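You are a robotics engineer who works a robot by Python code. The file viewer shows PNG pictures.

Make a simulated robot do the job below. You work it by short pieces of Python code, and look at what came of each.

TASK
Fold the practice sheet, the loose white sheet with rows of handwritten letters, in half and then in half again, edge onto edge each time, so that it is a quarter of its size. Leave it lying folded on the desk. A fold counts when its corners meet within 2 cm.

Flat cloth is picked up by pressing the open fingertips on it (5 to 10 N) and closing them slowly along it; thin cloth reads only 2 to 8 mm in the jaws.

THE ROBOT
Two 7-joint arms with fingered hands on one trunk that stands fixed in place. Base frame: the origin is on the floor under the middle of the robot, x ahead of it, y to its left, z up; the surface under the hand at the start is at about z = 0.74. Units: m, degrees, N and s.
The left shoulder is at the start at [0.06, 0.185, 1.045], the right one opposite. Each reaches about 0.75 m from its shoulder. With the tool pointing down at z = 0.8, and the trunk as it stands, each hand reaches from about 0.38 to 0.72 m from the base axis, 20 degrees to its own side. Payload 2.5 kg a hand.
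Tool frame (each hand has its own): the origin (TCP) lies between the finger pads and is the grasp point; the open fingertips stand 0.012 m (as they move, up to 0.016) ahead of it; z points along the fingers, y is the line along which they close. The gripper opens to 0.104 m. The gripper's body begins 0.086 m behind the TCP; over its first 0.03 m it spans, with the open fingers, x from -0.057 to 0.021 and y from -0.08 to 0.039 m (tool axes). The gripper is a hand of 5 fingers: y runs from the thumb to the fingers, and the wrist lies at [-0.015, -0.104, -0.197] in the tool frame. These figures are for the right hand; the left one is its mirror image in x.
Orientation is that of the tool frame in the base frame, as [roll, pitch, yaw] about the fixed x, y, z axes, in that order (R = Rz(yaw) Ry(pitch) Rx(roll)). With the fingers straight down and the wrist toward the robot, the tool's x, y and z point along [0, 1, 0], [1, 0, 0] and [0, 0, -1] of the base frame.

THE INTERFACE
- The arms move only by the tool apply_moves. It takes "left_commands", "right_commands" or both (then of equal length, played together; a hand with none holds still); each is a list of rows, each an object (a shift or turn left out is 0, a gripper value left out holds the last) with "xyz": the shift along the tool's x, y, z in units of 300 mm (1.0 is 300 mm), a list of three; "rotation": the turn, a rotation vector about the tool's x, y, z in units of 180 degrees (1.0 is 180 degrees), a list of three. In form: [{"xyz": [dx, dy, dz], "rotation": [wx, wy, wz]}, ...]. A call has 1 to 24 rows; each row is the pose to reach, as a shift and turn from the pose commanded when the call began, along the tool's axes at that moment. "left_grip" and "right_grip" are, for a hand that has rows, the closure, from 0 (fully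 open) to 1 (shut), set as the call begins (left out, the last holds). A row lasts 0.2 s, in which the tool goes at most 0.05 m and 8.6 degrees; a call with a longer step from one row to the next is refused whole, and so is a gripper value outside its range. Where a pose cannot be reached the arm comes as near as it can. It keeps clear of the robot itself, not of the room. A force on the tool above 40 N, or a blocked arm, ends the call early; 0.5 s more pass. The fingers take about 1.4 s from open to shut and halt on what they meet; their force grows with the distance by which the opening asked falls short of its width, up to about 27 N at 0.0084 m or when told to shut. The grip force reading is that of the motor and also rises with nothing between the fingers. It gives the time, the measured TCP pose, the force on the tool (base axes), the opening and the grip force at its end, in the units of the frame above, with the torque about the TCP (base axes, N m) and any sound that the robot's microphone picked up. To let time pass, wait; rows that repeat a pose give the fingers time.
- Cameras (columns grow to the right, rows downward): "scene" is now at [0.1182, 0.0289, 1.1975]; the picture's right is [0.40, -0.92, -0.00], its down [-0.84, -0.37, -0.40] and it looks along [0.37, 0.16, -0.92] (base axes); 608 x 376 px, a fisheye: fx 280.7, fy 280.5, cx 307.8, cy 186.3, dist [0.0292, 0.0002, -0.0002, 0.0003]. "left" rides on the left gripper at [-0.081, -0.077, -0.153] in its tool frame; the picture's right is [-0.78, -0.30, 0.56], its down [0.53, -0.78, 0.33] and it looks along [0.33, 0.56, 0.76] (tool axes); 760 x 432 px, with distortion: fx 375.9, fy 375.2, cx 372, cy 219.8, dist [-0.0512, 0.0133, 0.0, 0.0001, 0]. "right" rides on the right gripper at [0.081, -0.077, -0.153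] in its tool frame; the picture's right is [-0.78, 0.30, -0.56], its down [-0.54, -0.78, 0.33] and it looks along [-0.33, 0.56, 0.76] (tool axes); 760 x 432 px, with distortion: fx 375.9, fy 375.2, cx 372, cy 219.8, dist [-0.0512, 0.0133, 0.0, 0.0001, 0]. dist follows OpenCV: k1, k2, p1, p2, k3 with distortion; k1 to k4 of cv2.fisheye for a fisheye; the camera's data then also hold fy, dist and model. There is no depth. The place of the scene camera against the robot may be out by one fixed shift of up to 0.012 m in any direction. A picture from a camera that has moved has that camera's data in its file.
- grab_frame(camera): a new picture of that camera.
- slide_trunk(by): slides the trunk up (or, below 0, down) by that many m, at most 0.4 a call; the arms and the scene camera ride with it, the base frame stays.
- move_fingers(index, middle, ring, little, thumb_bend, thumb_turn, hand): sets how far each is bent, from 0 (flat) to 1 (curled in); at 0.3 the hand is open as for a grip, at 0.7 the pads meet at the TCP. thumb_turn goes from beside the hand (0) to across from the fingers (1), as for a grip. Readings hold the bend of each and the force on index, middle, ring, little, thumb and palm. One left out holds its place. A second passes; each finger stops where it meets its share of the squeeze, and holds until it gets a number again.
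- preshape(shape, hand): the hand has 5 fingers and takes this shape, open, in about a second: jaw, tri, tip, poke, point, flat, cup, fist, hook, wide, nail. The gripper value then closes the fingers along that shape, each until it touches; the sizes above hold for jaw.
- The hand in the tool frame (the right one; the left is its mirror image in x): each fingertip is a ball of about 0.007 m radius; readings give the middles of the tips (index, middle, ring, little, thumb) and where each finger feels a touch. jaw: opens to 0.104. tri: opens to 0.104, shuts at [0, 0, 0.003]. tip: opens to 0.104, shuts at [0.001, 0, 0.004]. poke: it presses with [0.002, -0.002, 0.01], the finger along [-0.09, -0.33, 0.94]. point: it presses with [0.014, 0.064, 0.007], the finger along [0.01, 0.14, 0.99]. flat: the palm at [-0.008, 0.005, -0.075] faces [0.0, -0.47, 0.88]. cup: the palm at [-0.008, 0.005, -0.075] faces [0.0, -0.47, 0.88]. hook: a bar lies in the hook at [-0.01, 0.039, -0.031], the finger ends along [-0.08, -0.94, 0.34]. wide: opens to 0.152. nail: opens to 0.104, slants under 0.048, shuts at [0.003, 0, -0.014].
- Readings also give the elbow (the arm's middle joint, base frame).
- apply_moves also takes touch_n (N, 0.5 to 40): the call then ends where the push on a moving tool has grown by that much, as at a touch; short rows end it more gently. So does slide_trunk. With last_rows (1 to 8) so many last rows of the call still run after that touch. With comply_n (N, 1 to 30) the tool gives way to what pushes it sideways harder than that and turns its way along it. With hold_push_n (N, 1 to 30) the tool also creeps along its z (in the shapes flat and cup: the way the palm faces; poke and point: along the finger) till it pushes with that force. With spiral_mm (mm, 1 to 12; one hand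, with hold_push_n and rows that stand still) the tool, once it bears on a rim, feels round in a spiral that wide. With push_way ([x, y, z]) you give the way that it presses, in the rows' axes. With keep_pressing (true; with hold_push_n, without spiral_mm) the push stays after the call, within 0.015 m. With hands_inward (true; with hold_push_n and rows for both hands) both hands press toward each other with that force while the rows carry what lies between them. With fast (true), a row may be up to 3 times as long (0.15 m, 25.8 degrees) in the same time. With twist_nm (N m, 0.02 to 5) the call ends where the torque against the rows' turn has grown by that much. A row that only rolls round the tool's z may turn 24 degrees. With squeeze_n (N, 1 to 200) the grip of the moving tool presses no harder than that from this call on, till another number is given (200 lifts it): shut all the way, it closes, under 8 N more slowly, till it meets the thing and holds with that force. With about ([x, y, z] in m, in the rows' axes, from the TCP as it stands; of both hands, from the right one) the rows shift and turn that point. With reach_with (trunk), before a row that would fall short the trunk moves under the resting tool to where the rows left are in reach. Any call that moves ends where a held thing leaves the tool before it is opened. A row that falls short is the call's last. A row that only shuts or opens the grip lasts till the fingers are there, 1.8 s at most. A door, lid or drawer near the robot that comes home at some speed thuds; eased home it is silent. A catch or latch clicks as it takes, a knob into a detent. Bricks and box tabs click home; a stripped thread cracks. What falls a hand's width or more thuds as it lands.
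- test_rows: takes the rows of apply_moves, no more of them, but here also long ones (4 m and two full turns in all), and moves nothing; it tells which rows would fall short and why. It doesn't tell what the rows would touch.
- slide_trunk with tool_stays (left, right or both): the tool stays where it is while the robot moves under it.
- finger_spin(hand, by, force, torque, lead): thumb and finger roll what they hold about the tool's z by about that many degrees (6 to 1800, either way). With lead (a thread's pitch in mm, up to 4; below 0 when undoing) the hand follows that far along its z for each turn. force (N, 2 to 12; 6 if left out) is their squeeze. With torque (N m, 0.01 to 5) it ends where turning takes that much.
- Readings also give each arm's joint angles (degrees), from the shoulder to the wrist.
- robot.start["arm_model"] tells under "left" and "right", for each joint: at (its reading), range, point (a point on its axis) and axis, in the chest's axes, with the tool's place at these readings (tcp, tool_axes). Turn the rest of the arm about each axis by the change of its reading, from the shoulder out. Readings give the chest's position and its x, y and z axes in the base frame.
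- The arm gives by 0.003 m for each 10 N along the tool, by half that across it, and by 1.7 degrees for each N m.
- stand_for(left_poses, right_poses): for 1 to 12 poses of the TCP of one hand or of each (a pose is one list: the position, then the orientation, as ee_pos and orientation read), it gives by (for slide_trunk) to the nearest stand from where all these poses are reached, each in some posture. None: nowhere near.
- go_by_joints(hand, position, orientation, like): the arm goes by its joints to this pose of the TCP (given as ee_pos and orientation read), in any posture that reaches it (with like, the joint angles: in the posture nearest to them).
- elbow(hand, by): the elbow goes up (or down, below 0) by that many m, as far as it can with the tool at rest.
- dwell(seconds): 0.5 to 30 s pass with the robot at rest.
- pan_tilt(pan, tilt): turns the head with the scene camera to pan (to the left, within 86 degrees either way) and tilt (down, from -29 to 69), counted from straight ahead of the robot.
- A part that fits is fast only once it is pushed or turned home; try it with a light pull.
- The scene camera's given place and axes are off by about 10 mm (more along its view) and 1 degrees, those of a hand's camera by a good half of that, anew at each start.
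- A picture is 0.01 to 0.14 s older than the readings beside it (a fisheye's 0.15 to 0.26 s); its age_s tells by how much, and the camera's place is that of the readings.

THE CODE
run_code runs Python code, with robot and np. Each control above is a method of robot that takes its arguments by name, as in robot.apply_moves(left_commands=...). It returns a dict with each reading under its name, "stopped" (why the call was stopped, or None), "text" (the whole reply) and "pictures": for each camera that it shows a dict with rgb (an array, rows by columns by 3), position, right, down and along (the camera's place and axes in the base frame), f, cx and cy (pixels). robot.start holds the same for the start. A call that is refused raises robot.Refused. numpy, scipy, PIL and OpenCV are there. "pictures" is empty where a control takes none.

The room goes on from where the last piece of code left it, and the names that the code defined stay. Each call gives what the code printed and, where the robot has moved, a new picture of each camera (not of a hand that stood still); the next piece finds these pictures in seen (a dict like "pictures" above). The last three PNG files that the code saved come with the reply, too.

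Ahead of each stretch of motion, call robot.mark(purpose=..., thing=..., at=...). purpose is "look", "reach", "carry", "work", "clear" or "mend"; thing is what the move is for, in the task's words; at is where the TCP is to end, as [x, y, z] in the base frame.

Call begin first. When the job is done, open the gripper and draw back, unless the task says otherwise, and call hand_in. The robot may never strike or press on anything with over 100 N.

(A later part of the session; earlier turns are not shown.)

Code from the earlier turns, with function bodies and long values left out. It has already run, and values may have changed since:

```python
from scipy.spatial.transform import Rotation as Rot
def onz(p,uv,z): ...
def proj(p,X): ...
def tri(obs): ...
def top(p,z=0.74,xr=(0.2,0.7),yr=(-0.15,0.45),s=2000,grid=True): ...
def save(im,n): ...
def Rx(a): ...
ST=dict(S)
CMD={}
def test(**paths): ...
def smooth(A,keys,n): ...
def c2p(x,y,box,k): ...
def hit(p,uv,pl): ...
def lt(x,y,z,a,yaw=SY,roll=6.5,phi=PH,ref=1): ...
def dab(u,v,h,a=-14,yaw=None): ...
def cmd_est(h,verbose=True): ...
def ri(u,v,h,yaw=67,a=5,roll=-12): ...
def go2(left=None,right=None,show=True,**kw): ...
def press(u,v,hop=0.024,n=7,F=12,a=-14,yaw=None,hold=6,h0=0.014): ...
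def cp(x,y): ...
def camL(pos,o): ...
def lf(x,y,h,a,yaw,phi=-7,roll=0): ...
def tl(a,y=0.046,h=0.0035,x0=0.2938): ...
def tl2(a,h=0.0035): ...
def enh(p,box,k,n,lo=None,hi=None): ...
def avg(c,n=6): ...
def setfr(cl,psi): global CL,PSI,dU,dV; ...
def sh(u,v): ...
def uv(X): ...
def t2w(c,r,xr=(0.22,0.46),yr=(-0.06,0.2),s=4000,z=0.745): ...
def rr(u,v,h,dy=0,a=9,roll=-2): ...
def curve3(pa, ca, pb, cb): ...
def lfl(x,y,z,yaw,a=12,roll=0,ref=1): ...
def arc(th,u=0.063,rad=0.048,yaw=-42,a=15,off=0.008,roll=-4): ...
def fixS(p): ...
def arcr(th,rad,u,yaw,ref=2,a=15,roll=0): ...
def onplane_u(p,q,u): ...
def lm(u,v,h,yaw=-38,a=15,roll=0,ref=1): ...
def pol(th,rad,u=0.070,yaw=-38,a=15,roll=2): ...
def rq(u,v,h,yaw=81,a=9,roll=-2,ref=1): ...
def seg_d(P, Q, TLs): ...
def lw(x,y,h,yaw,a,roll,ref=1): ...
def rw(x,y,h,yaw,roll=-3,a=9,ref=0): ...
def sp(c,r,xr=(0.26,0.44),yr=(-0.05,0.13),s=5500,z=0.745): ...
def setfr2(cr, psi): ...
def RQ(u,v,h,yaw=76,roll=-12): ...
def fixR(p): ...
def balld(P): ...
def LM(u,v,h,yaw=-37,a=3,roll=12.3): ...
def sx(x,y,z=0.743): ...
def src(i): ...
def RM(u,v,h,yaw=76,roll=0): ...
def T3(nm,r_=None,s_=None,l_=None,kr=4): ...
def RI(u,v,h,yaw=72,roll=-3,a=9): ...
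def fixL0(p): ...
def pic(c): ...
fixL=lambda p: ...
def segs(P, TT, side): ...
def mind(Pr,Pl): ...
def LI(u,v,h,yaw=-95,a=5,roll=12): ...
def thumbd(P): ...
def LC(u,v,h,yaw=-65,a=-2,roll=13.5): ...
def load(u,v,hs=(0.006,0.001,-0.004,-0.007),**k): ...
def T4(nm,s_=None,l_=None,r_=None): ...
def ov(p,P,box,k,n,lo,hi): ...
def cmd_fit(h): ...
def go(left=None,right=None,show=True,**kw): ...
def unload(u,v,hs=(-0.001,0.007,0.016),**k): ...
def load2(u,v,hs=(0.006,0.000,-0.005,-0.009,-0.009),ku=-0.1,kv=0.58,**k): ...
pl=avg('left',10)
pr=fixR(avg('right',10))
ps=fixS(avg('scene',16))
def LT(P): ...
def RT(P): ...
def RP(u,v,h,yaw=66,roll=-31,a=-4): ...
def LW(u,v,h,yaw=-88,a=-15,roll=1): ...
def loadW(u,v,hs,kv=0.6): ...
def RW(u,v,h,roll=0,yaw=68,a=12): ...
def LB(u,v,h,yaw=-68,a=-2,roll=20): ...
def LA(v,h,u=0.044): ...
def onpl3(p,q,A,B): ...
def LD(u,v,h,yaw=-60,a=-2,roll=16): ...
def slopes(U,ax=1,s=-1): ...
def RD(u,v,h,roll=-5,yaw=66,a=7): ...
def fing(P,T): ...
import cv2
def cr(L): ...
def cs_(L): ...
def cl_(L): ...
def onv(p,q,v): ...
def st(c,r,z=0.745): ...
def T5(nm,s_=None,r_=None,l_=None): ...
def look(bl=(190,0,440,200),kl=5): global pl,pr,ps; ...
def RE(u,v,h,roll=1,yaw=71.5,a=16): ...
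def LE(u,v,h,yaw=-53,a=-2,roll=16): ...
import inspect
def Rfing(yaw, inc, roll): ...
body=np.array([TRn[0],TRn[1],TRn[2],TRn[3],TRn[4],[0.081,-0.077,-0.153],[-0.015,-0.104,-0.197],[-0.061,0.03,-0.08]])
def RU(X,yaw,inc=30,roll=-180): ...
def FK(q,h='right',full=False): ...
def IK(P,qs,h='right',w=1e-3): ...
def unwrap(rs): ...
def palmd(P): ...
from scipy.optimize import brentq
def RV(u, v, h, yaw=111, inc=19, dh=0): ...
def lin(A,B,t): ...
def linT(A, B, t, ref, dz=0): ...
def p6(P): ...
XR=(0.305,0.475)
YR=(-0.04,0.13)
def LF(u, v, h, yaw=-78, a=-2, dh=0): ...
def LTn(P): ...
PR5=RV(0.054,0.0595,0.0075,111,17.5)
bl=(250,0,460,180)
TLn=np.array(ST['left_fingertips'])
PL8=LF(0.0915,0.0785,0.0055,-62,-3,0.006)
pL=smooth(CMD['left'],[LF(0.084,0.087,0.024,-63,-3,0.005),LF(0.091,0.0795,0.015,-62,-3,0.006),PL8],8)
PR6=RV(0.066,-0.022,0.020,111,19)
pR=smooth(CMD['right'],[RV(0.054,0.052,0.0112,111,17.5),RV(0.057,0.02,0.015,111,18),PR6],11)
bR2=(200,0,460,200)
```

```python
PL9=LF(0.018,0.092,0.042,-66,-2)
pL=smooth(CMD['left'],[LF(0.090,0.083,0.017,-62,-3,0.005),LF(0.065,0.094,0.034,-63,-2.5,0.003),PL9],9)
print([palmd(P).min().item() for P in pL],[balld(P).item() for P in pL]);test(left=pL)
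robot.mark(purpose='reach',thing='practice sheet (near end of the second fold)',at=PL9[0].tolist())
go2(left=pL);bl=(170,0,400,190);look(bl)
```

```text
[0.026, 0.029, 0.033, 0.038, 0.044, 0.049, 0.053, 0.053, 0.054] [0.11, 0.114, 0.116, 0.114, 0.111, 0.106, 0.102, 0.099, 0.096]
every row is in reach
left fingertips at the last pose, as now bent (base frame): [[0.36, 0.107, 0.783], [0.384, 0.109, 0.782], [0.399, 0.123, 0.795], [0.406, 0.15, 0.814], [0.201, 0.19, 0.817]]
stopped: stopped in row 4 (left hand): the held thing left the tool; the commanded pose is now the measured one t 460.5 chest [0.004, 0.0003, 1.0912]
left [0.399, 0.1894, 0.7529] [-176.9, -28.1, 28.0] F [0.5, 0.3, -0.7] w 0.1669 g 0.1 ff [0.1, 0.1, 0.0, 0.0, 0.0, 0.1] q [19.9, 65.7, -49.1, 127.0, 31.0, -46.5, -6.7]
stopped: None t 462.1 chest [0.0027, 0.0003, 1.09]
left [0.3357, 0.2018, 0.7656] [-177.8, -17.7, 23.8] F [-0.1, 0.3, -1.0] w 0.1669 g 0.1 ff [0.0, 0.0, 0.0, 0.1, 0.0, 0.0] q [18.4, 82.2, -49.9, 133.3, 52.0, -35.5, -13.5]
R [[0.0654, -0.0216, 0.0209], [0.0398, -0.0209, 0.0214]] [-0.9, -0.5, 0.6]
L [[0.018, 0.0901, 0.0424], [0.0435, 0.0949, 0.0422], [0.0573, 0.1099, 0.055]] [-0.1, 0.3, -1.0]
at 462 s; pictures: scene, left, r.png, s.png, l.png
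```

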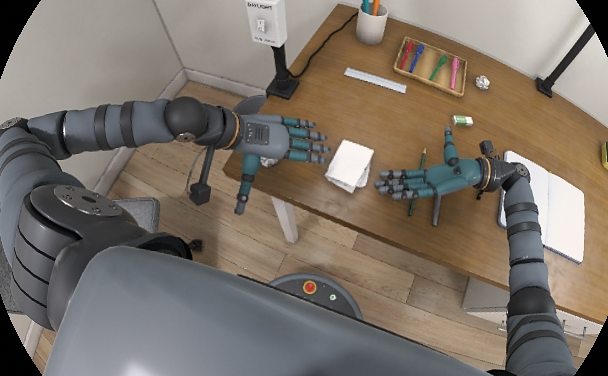

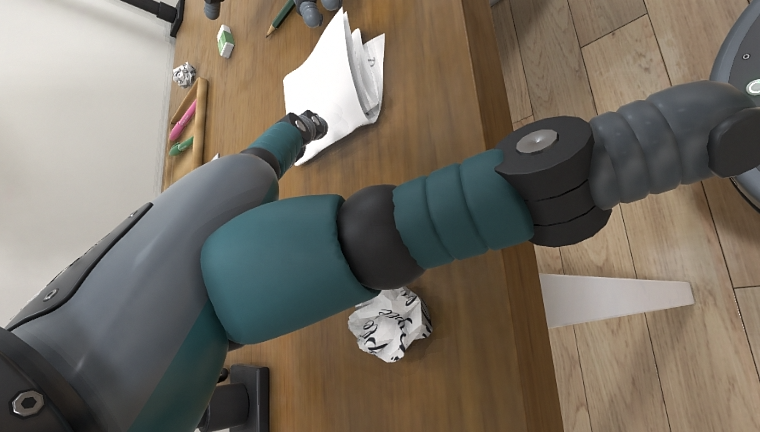

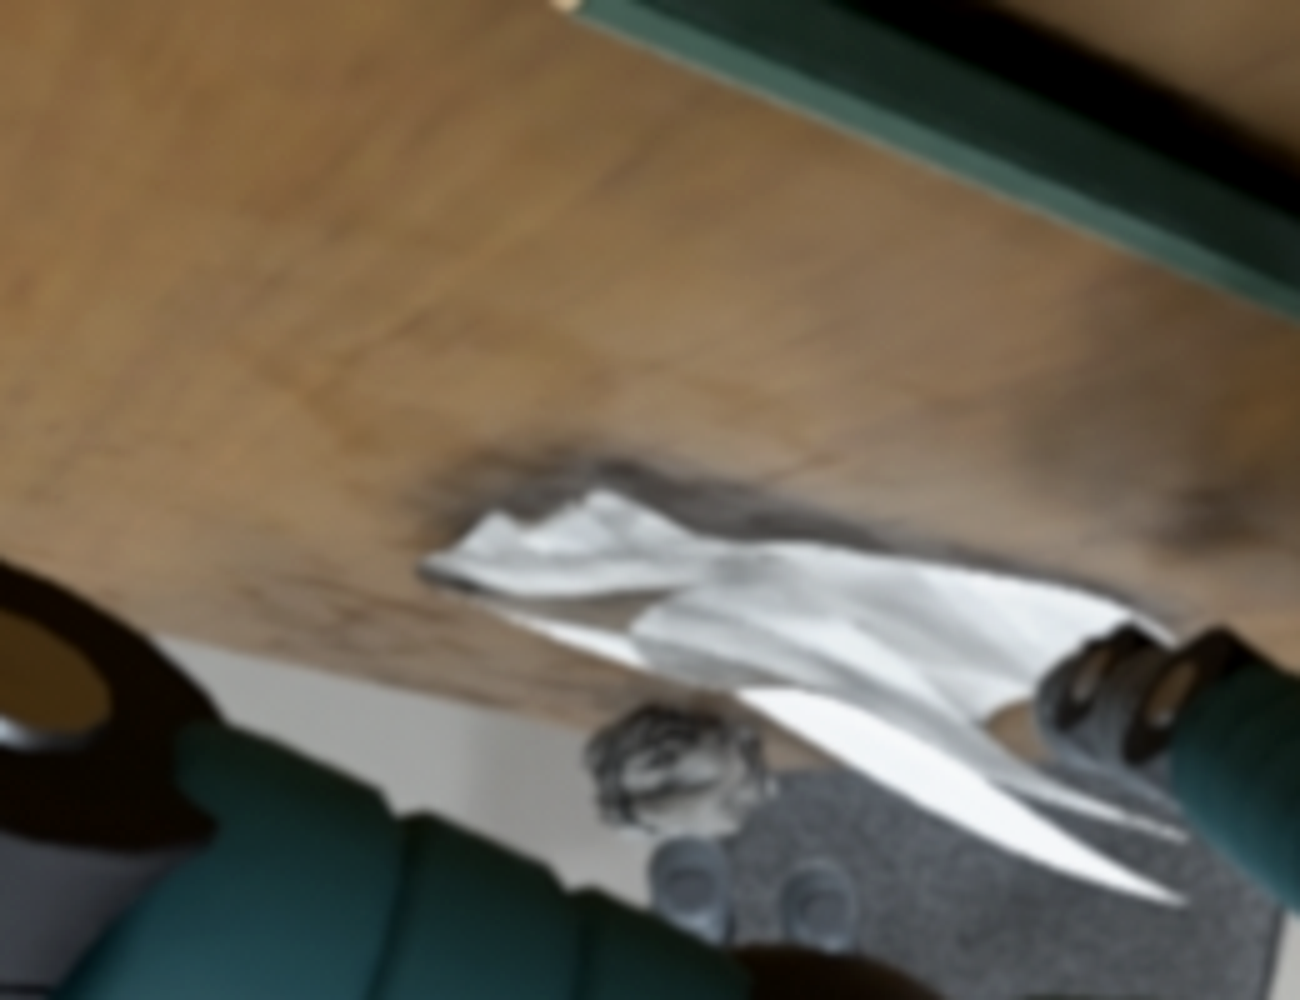

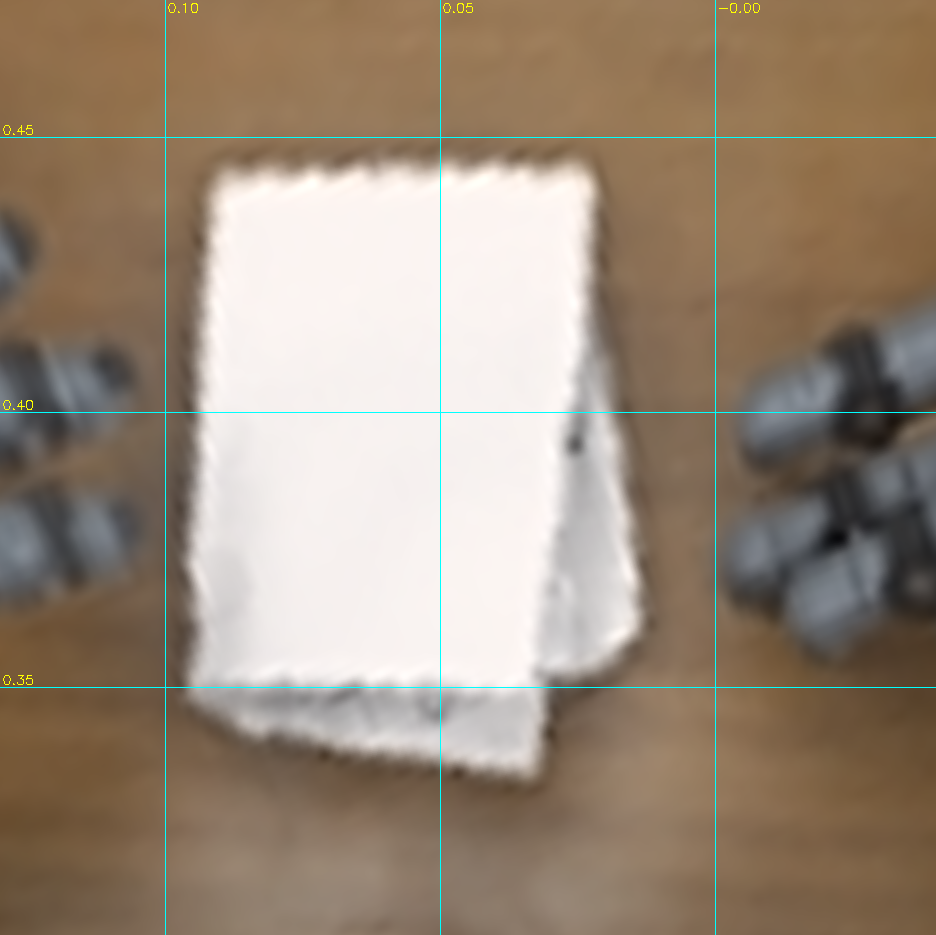

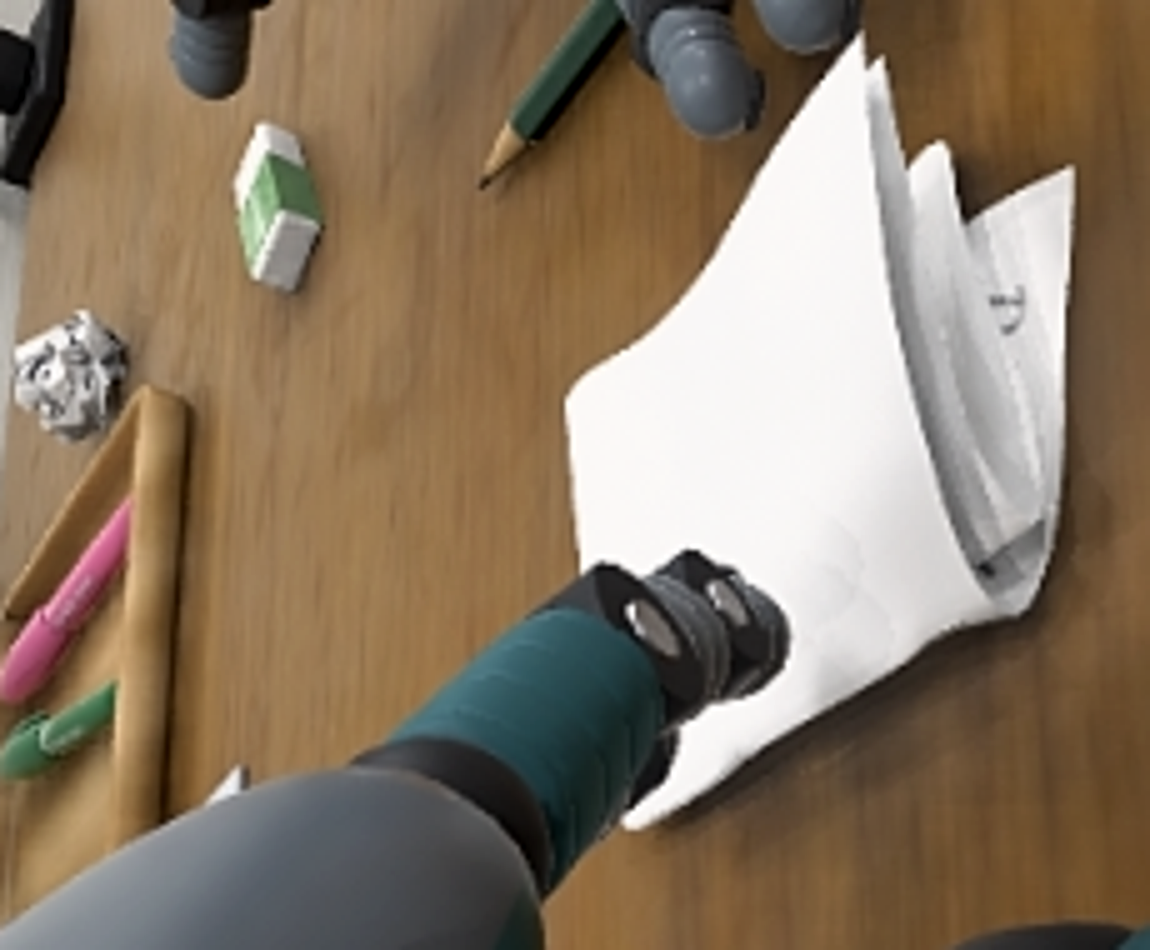

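```python
F1=T4('fold far',s_=(215,172),r_=(420,568),l_=(625,825))
F0=T4('fold near',s_=(190,692),l_=(1020,615))
CRt=T4('CR top',s_=(597,170),r_=(635,650),l_=(566,400))
CLb=T4('CL bot',s_=(597,250),r_=(600,490))
LRt=T4('LR',r_=(1188,905),l_=(862,32))
URt=T4('UR',r_=(1188,838),l_=(884,57))
ULb=T4('UL',s_=(635,640),l_=(940,142))
LLb=T4('LL',s_=(540,778),l_=(1075,166))
for nm,X in(('LR',LRt),('UR',URt)):
    q=proj(ps,X)[0];Y=onz(ps,q,0.745);print(nm,'in top view',round((YR[1]-Y[1])*5500),round((XR[1]-Y[0])*5500))
enh(pr,(270,80,450,200),7,'r.png',60,255);enh(pl,(320,0,400,130),8,'l.png',60,255)
```

```text
fold far [0.1044 0.0823 0.0064] [array([0.9, 0.1]), array([5.5, 0.9]), array([-3. ,  4.9])]
fold near [0.0089 0.0787 0.0087] [array([-0.1, -0.3]), array([ 0.9, -0.8])]
CR top [0.1035 0.0134 0.0223] [array([ 0.9, -0.8]), array([5.2, 1.7]), array([-0.3,  4.9])]
CL bot [ 0.1058  0.0164 -0.001 ] [array([-0.2, -2.1]), array([ 6.9, -2.4])]
LR [0.0112 0.0065 0.0342] [array([ 0.6, -1.8]), array([-1.4, -0.4])]
UR [0.0185 0.0013 0.0257] [array([ 0.4, -1. ]), array([-0.8, -0.2])]
UL [ 0.0272 -0.      0.0086] [array([-0. , -0.6]), array([ 1.4, -1.2])]
LL [0.0032 0.0149 0.004 ] [array([-0. , -0.9]), array([ 2.2, -1.8])]
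Traceback (most recent call last):
  File "code325", line 10, in <module>
    q=proj(ps,X)[0];Y=onz(ps,q,0.745);print(nm,'in top view',round((YR[1]-Y[1])*5500),round((XR[1]-Y[0])*5500))
                                                                          ~^^^
IndexError: index 1 is out of bounds for axis 0 with size 1
at 462 s; pictures: none, as the robot has not moved
```

```python
pr=fixR(avg('right',10));pl=avg('left',10);ps=fixS(avg('scene',30))
enh(pr,(270,80,460,200),7,'r.png',60,255);enh(pl,(320,0,400,130),8,'l.png',100,255)
im=top(ps,0.745,(0.325,0.455),(0.0,0.11),8000,grid=False).astype(float);save(np.clip((im-120)/135*255,0,255).astype(np.uint8),'s.png')
```

```text
at 462 s; pictures: r.png, l.png, s.png
```

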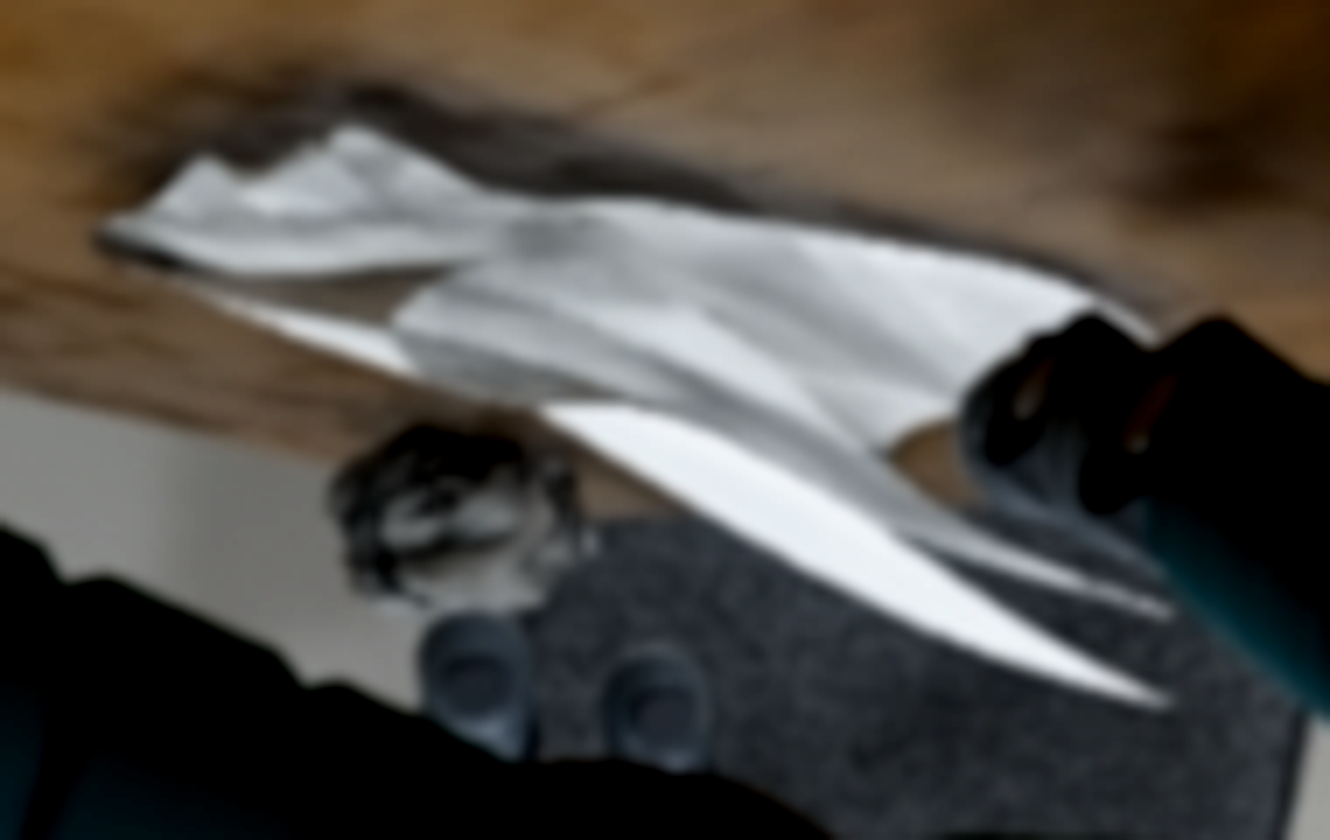

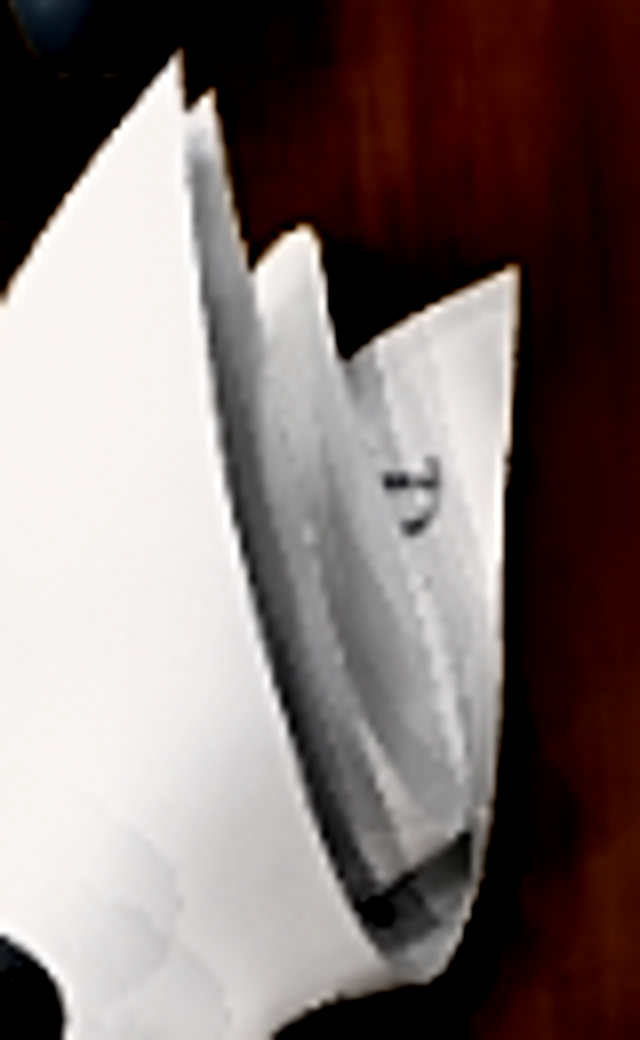

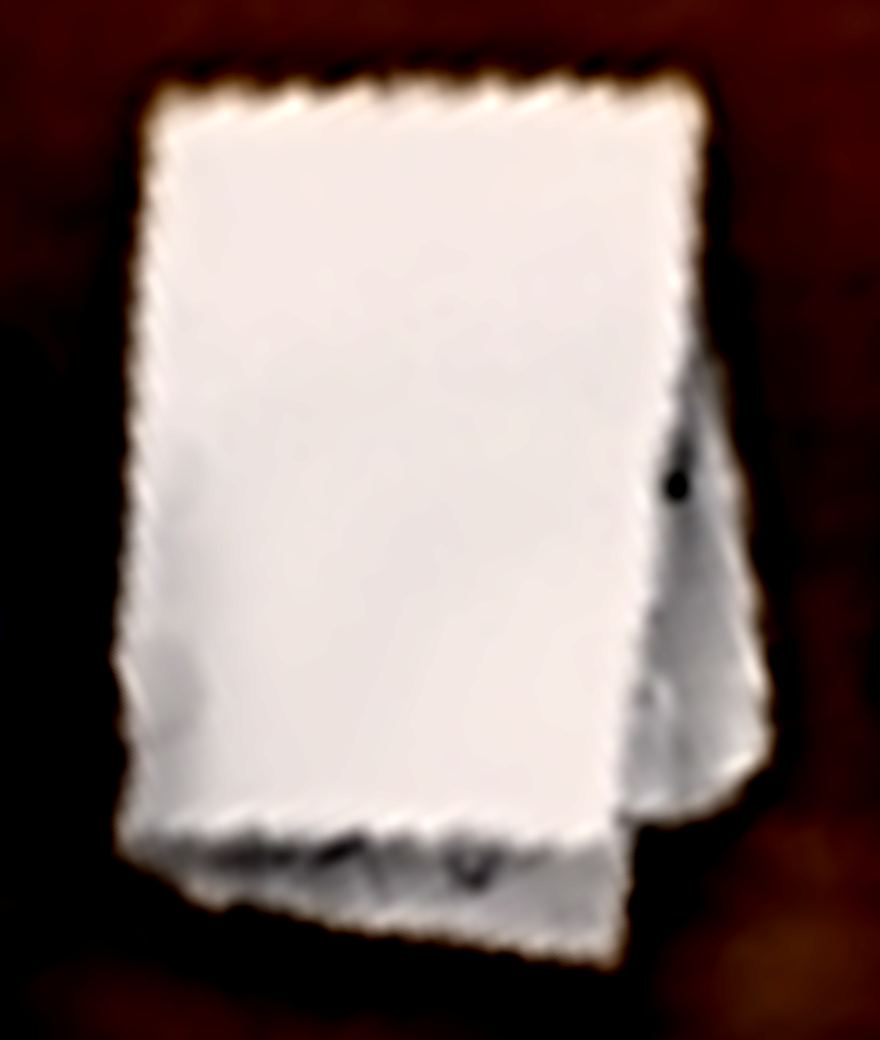

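```python
print(pl['position'],pr['position'],ps['position'])
def track(nm,l_,hs=(0,0.005,0.01,0.02,0.03,0.04)):
    out=[]
    for h in hs:
        X=np.ravel(onz(pl,c2p(*l_,bl,5),0.74+h));Y=np.ravel(onz(ps,proj(ps,X)[0],0.745));q=proj(pr,X)[0]
        out.append((h,np.round(uv(X)[0,:2],3).tolist(),'S',(round((YR[1]-Y[1])*5500),round((XR[1]-Y[0])*5500)),'R',(round((q[0]+.5-bR2[0])*5),round((q[1]+.5-bR2[1])*5))))
    print(nm);[print('  ',o) for o in out]
track('LR',(862,32),(0.03,0.035,0.04,0.045));track('UR',(884,57),(0.02,0.025,0.03,0.035,0.04));track('UL',(940,142),(0.003,0.007,0.011,0.015,0.02))
```

```text
[0.1939 0.2158 0.8896] [ 0.5271 -0.188   0.8003] [0.1176 0.0289 1.2426]
LR
   (0.03, [0.018, 0.001], 'S', (624, 627), 'R', (1183, 868))
   (0.035, [0.011, 0.009], 'S', (576, 650), 'R', (1173, 909))
   (0.04, [0.003, 0.016], 'S', (527, 674), 'R', (1163, 946))
   (0.045, [-0.004, 0.024], 'S', (477, 699), 'R', (1154, 982))
UR
   (0.02, [0.027, -0.007], 'S', (671, 608), 'R', (1192, 785))
   (0.025, [0.02, 0.001], 'S', (626, 629), 'R', (1181, 830))
   (0.03, [0.013, 0.008], 'S', (581, 652), 'R', (1171, 873))
   (0.035, [0.006, 0.015], 'S', (534, 675), 'R', (1161, 912))
   (0.04, [-0.001, 0.023], 'S', (487, 698), 'R', (1153, 949))
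UL
   (0.003, [0.036, -0.007], 'S', (676, 604), 'R', (1170, 643))
   (0.007, [0.031, -0.002], 'S', (646, 619), 'R', (1164, 684))
   (0.011, [0.026, 0.003], 'S', (615, 634), 'R', (1157, 723))
   (0.015, [0.02, 0.008], 'S', (583, 650), 'R', (1151, 760))
   (0.02, [0.014, 0.015], 'S', (543, 669), 'R', (1144, 804))
at 462 s; pictures: none, as the robot has not moved
```

```python
TRn=np.array(ST['right_fingertips'])
PR7=RW(0.030,-0.040,0.030,-4,66,10)
A=CMD['right'];Xa=A[0]+A[1]@TRn[0];Xb=PR7[0]+PR7[1]@TRn[0]
r0=brentq(lambda r:(Rfing(111,19,r)@(TRn[1]-TRn[0]))[2],-200,-110)
tt=np.cumsum(np.r_[0.3,0.7,np.ones(19),0.8,0.5,0.25]);tt/=tt[-1]
pR=[]
for t in tt:
    R=Rfing(111+(66-111)*t,19+(28.5-19)*min(1,2*t),r0+(-4-r0)*t)
    X=Xa+(Xb-Xa)*t+[0,-0.012*np.sin(np.pi*t),0];low=-((body-TRn[0])@R[2]).min()
    X[2]=max(X[2]+0.022*np.sin(np.pi*t)**1.5,0.74+0.028+low if 0.1<t<0.95 else 0)
    pR.append((X-R@TRn[0],R))
pR[-1]=PR7
B=A;mx=0
for P in pR:
    mx=max(mx,np.degrees(Rot.from_matrix(B[1].T@P[1]).magnitude()));B=P
print(mx,np.degrees(Rot.from_matrix(A[1].T@PR7[1]).magnitude()));print([round((P[0]+body@P[1].T)[:,2].min()-0.74,3).item() for P in pR]);print([np.round(RT(P)[:4,1].max(),3).item() for P in pR])
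test(right=pR)
```

```text
8.212010637940383 169.35925000361004
[0.02, 0.021, 0.024, 0.028, 0.031, 0.03, 0.028, 0.028, 0.028, 0.028, 0.029, 0.03, 0.03, 0.03, 0.031, 0.033, 0.035, 0.039, 0.037, 0.034, 0.032, 0.031, 0.031, 0.031]
[-0.022, -0.022, -0.023, -0.023, -0.023, -0.023, -0.023, -0.022, -0.022, -0.021, -0.021, -0.021, -0.022, -0.023, -0.024, -0.025, -0.026, -0.027, -0.029, -0.03, -0.031, -0.033, -0.033, -0.035]
every row is in reach
right fingertips at the last pose, as now bent (base frame): [[0.357, -0.025, 0.77], [0.382, -0.022, 0.772], [0.397, -0.039, 0.776], [0.407, -0.068, 0.787], [0.207, -0.115, 0.806]]
at 462 s; pictures: scene
```

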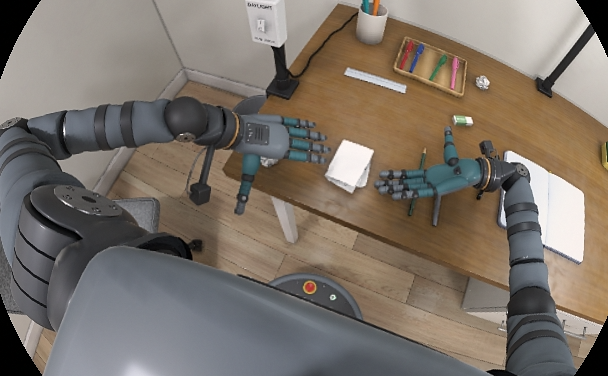

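```python
print([round((P[0]+body[5]@P[1].T)[2]-0.74,3).item() for P in pR])
robot.mark(purpose='reach',thing='practice sheet (open corners)',at=PR7[0].tolist())
go2(right=pR);bR2=(240,0,480,200);look(bl)
```

```text
[0.061, 0.06, 0.059, 0.061, 0.062, 0.064, 0.068, 0.072, 0.077, 0.081, 0.086, 0.09, 0.092, 0.094, 0.097, 0.099, 0.102, 0.105, 0.109, 0.114, 0.119, 0.123, 0.127, 0.128]
stopped: None t 467.3 chest [0.0018, 0.0006, 1.0898]
right [0.3354, -0.1081, 0.7357] [169.5, 4.0, 155.7] F [0.0, -0.1, -0.3] w 0.1647 g 0.0 ff [0.1, 0.0, 0.0, 0.0, 0.0, 0.1] q [10.4, 61.5, -42.0, 123.2, -114.1, 37.5, 153.1]
R [[0.0318, -0.0391, 0.0301], [0.0568, -0.0338, 0.0318]] [0.0, -0.1, -0.3]
L [[0.0181, 0.0899, 0.0422], [0.0436, 0.0948, 0.042], [0.0574, 0.1098, 0.0548]] [-0.1, 0.2, 0.0]
at 467 s; pictures: scene, right, r.png, s.png, l.png
```

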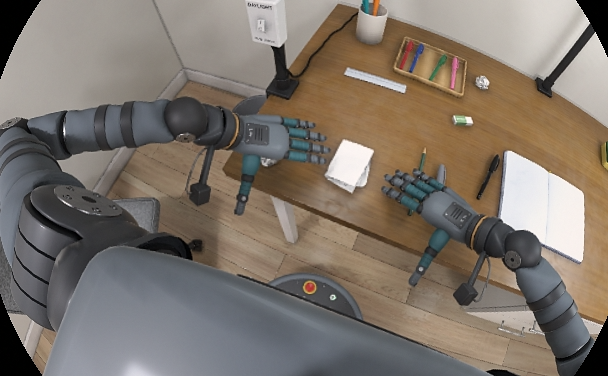

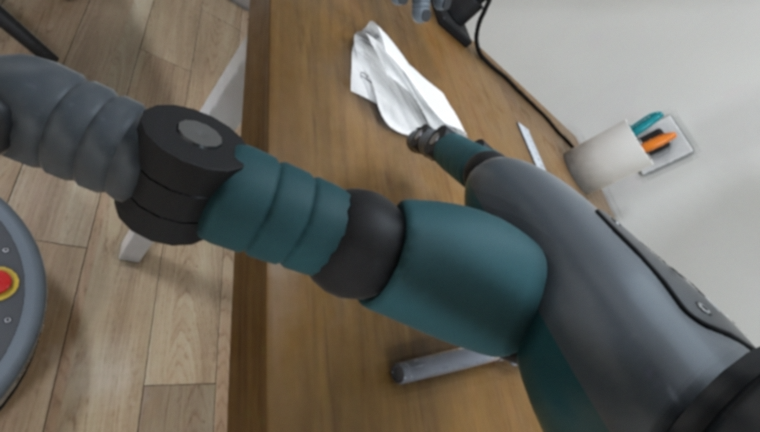

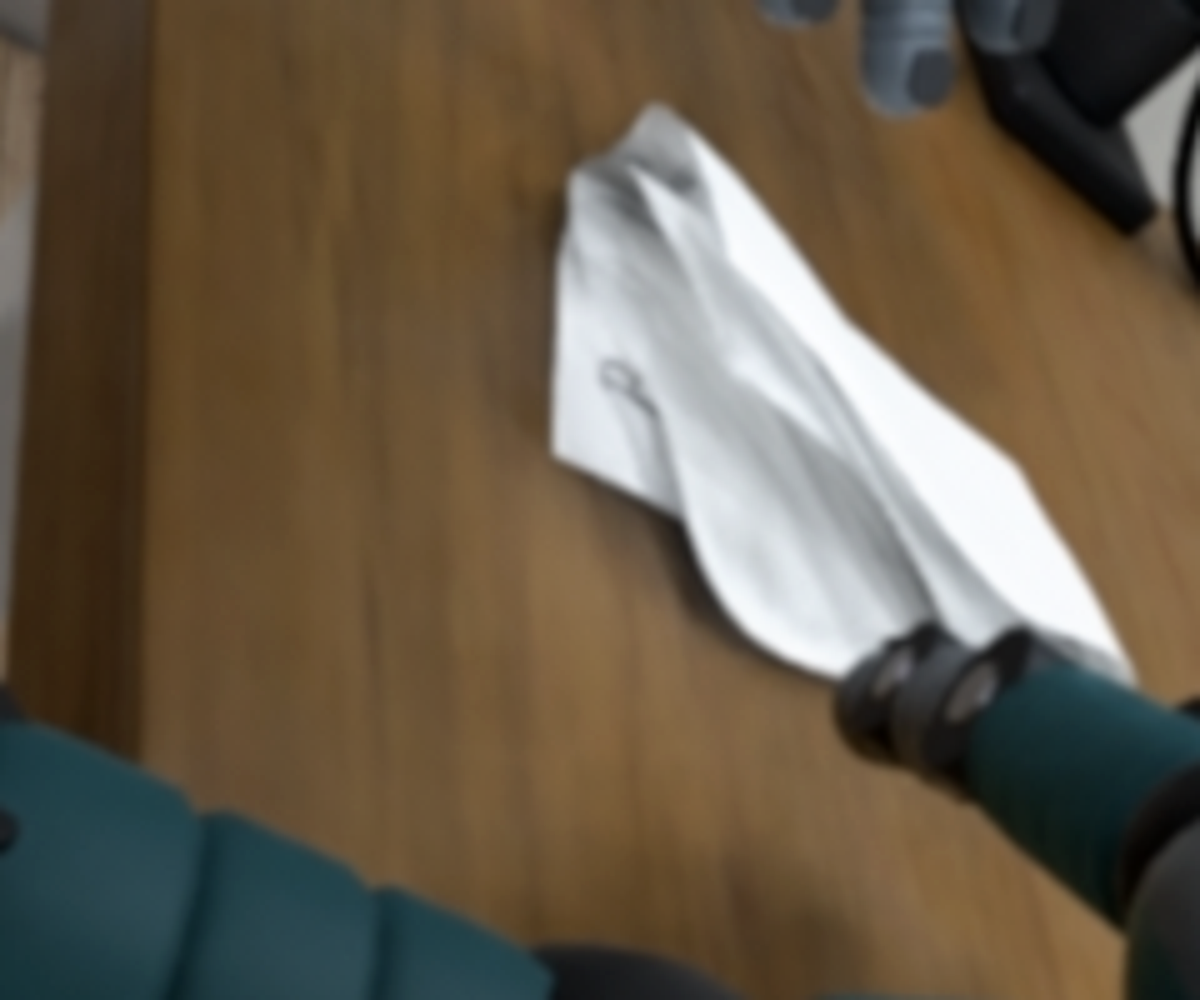

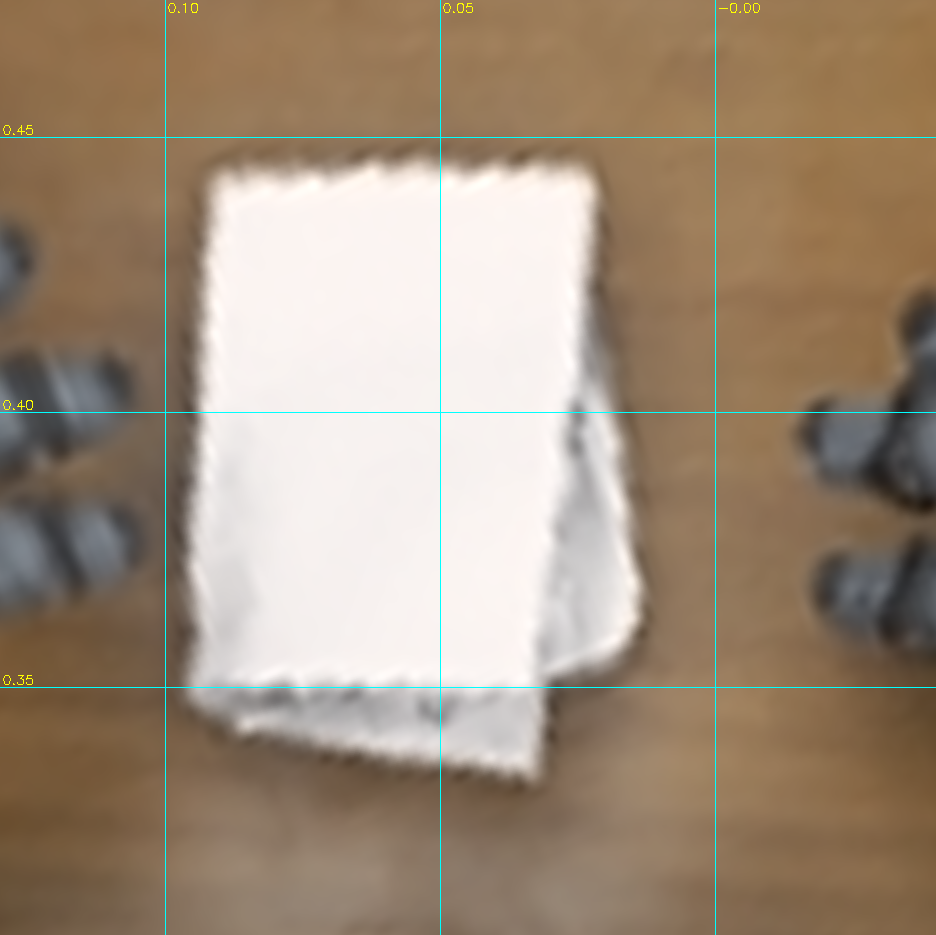

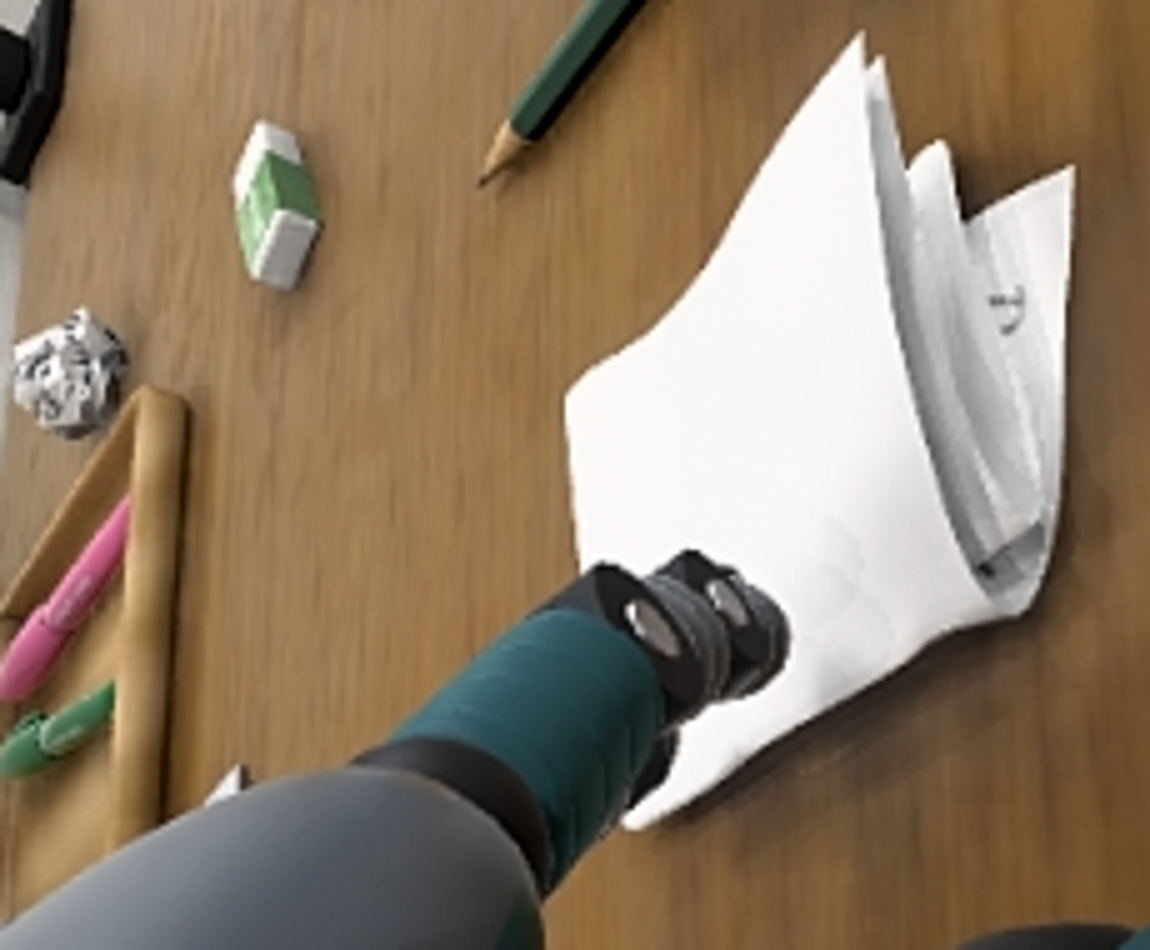

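```python
pr=fixR(avg('right',24));pl=avg('left',16)
enh(pr,(340,15,440,145),9,'r.png',140,235)
g=pr['rgb'].astype(float).mean(2);hp=g-cv2.GaussianBlur(g,(0,0),3)
im=cv2.resize(hp[15:145,340:440],None,fx=9,fy=9,interpolation=cv2.INTER_CUBIC);save(np.clip(128+im*14,0,255).astype(np.uint8)[...,None].repeat(3,2),'r2.png')
enh(pl,(335,0,395,70),14,'l.png',150,250)
```

```text
at 467 s; pictures: r.png, r2.png, l.png
```

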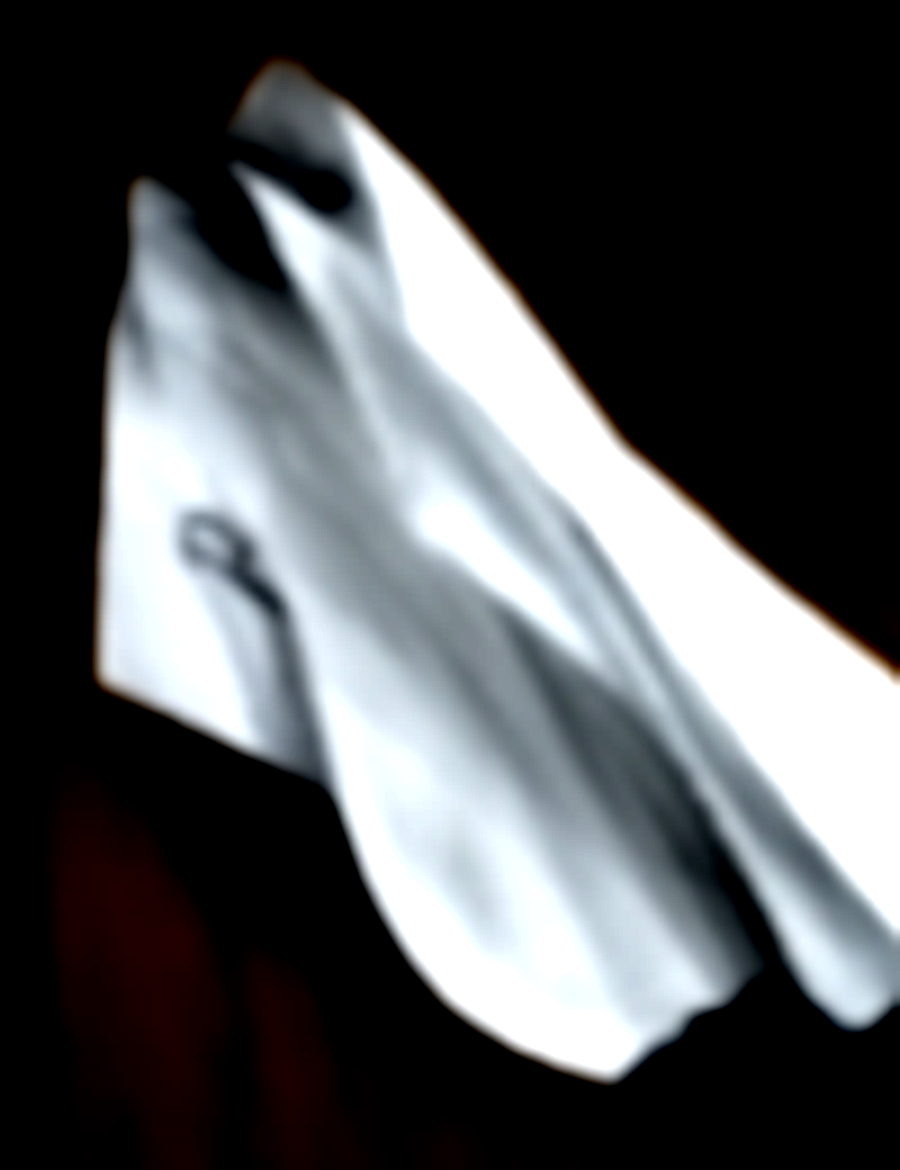

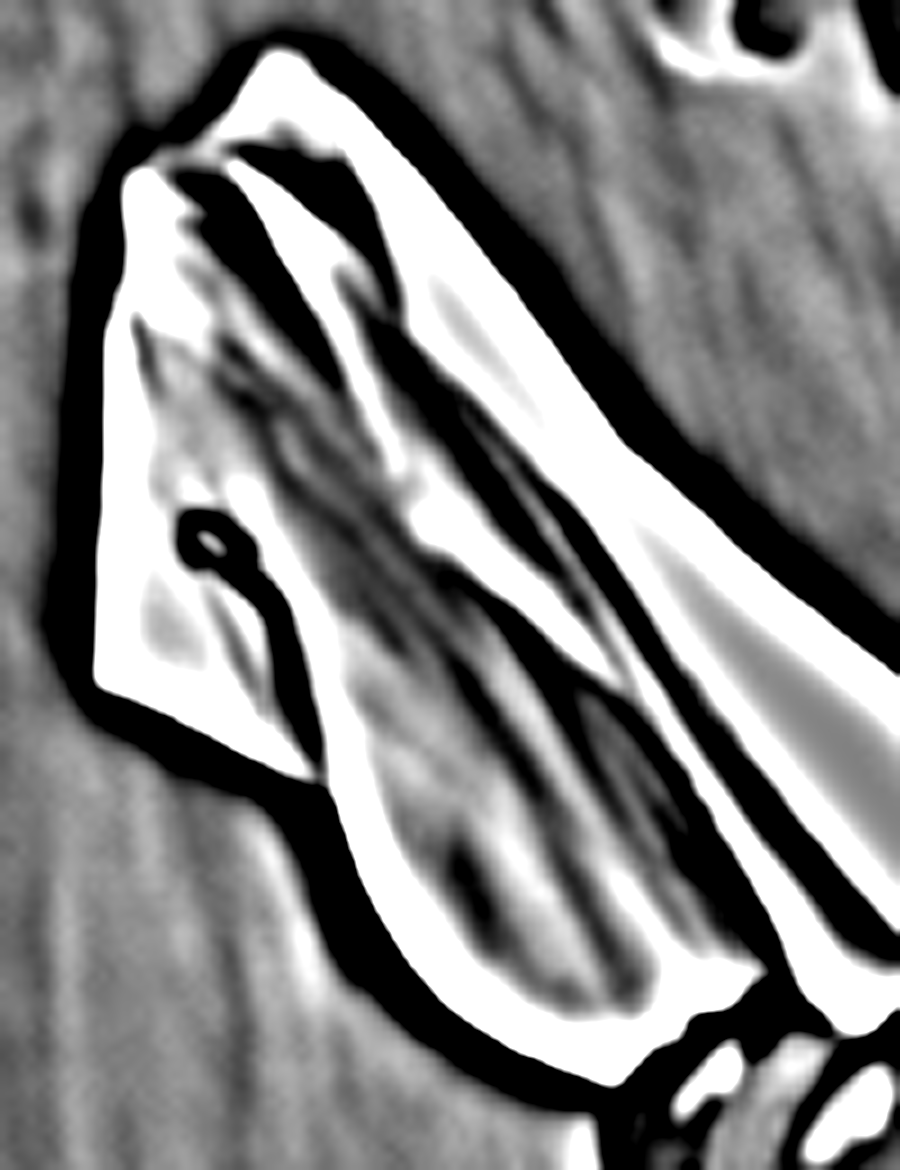

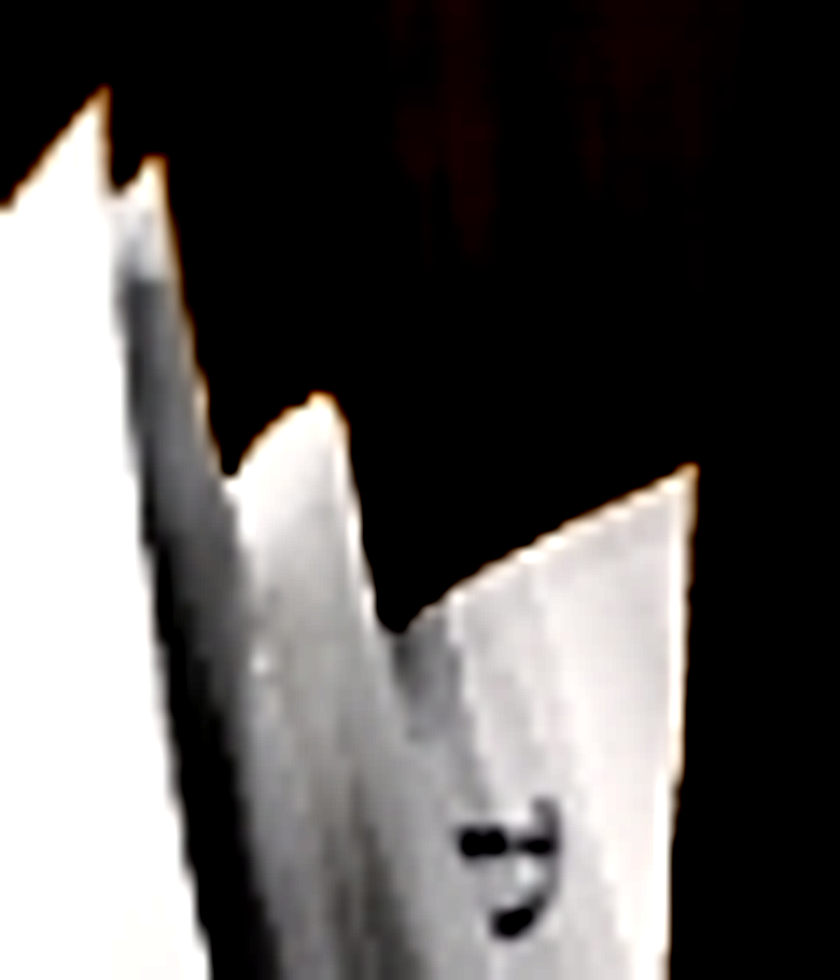

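```python
br9=(340,15,440,145);bl14=(335,0,395,70)
def T3(nm,s_=None,l_=None,r_=None):
    obs=[]
    if s_: obs.append((ps,st(*s_)))
    if l_: obs.append((pl,c2p(*l_,bl14,14)))
    if r_: obs.append((pr,c2p(*r_,br9,9)))
    X,e=tri(obs);print(nm,np.round(uv(X)[0],4),e);return X
T3('UL tip?',(560,590),(265,660),(470,880));T3('UL tip? lr',None,(265,660),(470,880))
T3('LL',(540,778),(695,465),(98,682));T3('LR',(537,690),(105,90),(408,335));T3('UR',None,(160,158),(415,540))
T3('UL outline',(635,640),(322,395),(450,1000));T3('UL outline lr',None,(322,395),(450,1000))
T3('cross',None,(395,632),(330,785))
X=T4('inner fold a',l_=(1045,520),r_=(575,175));X=T4('inner fold b',l_=(980,565),r_=(630,165));X=T4('outer fold',l_=(1020,615),r_=(655,103),s_=(190,692))
for q in[(330,785),(365,880),(410,965),(450,1005),(520,1050),(610,1083)]:
    print(q,[np.round(uv(onz(pr,c2p(*q,br9,9),0.74+h))[0][:2],4).tolist() for h in(0.002,0.006,0.01)])
```

```text
UL tip? [0.036  0.0119 0.0076] [array([ 1.3, -0.3]), array([-1.5,  1.5]), array([-3.9, -1.9])]
UL tip? lr [0.0371 0.0101 0.0077] [array([-2.5, -0. ]), array([-2.4,  0.5])]
LL [0.0046 0.0142 0.0031] [array([ 0.5, -1.1]), array([ 2.1, -1. ]), array([-1.3, -1. ])]
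LR [0.0035 0.0145 0.0384] [array([ 0.4, -0.9]), array([ 2. , -0.9]), array([-0.9, -0.9])]
UR [0.0125 0.0082 0.03  ] [array([0.5, 0. ]), array([ 0.5, -0.1])]
UL outline [ 0.0316 -0.0025  0.0064] [array([ 1.8, -1.4]), array([0. , 0.5]), array([-5.7, -3. ])]
UL outline lr [ 0.0342 -0.0043  0.0066] [array([-2.4, -0. ]), array([-2.5,  0.5])]
cross [0.0256 0.0142 0.0065] [array([-0.5,  0. ]), array([-0.5,  0.1])]
inner fold a [0.0043 0.0689 0.0108] [array([-1.6,  0.1]), array([-1.3,  0.2])]
inner fold b [0.0116 0.0736 0.0151] [array([-1.7,  0. ]), array([-1.3,  0.3])]
outer fold [0.0072 0.0796 0.0172] [array([-0.7, -1.8]), array([-7.9, -4.4]), array([-9.4,  2.6])]
(330, 785) [[0.0309, 0.0226], [0.0266, 0.0155], [0.0223, 0.0085]]
(365, 880) [[0.0338, 0.0134], [0.0295, 0.0067], [0.0251, -0.0]]
(410, 965) [[0.038, 0.0065], [0.0335, -0.0], [0.0289, -0.0065]]
(450, 1005) [[0.0422, 0.0048], [0.0375, -0.0017], [0.0328, -0.0081]]
(520, 1050) [[0.05, 0.0048], [0.0451, -0.0017], [0.0402, -0.0081]]
(610, 1083) [[0.0611, 0.0081], [0.0558, 0.0015], [0.0506, -0.005]]
at 467 s; pictures: none, as the robot has not moved
```

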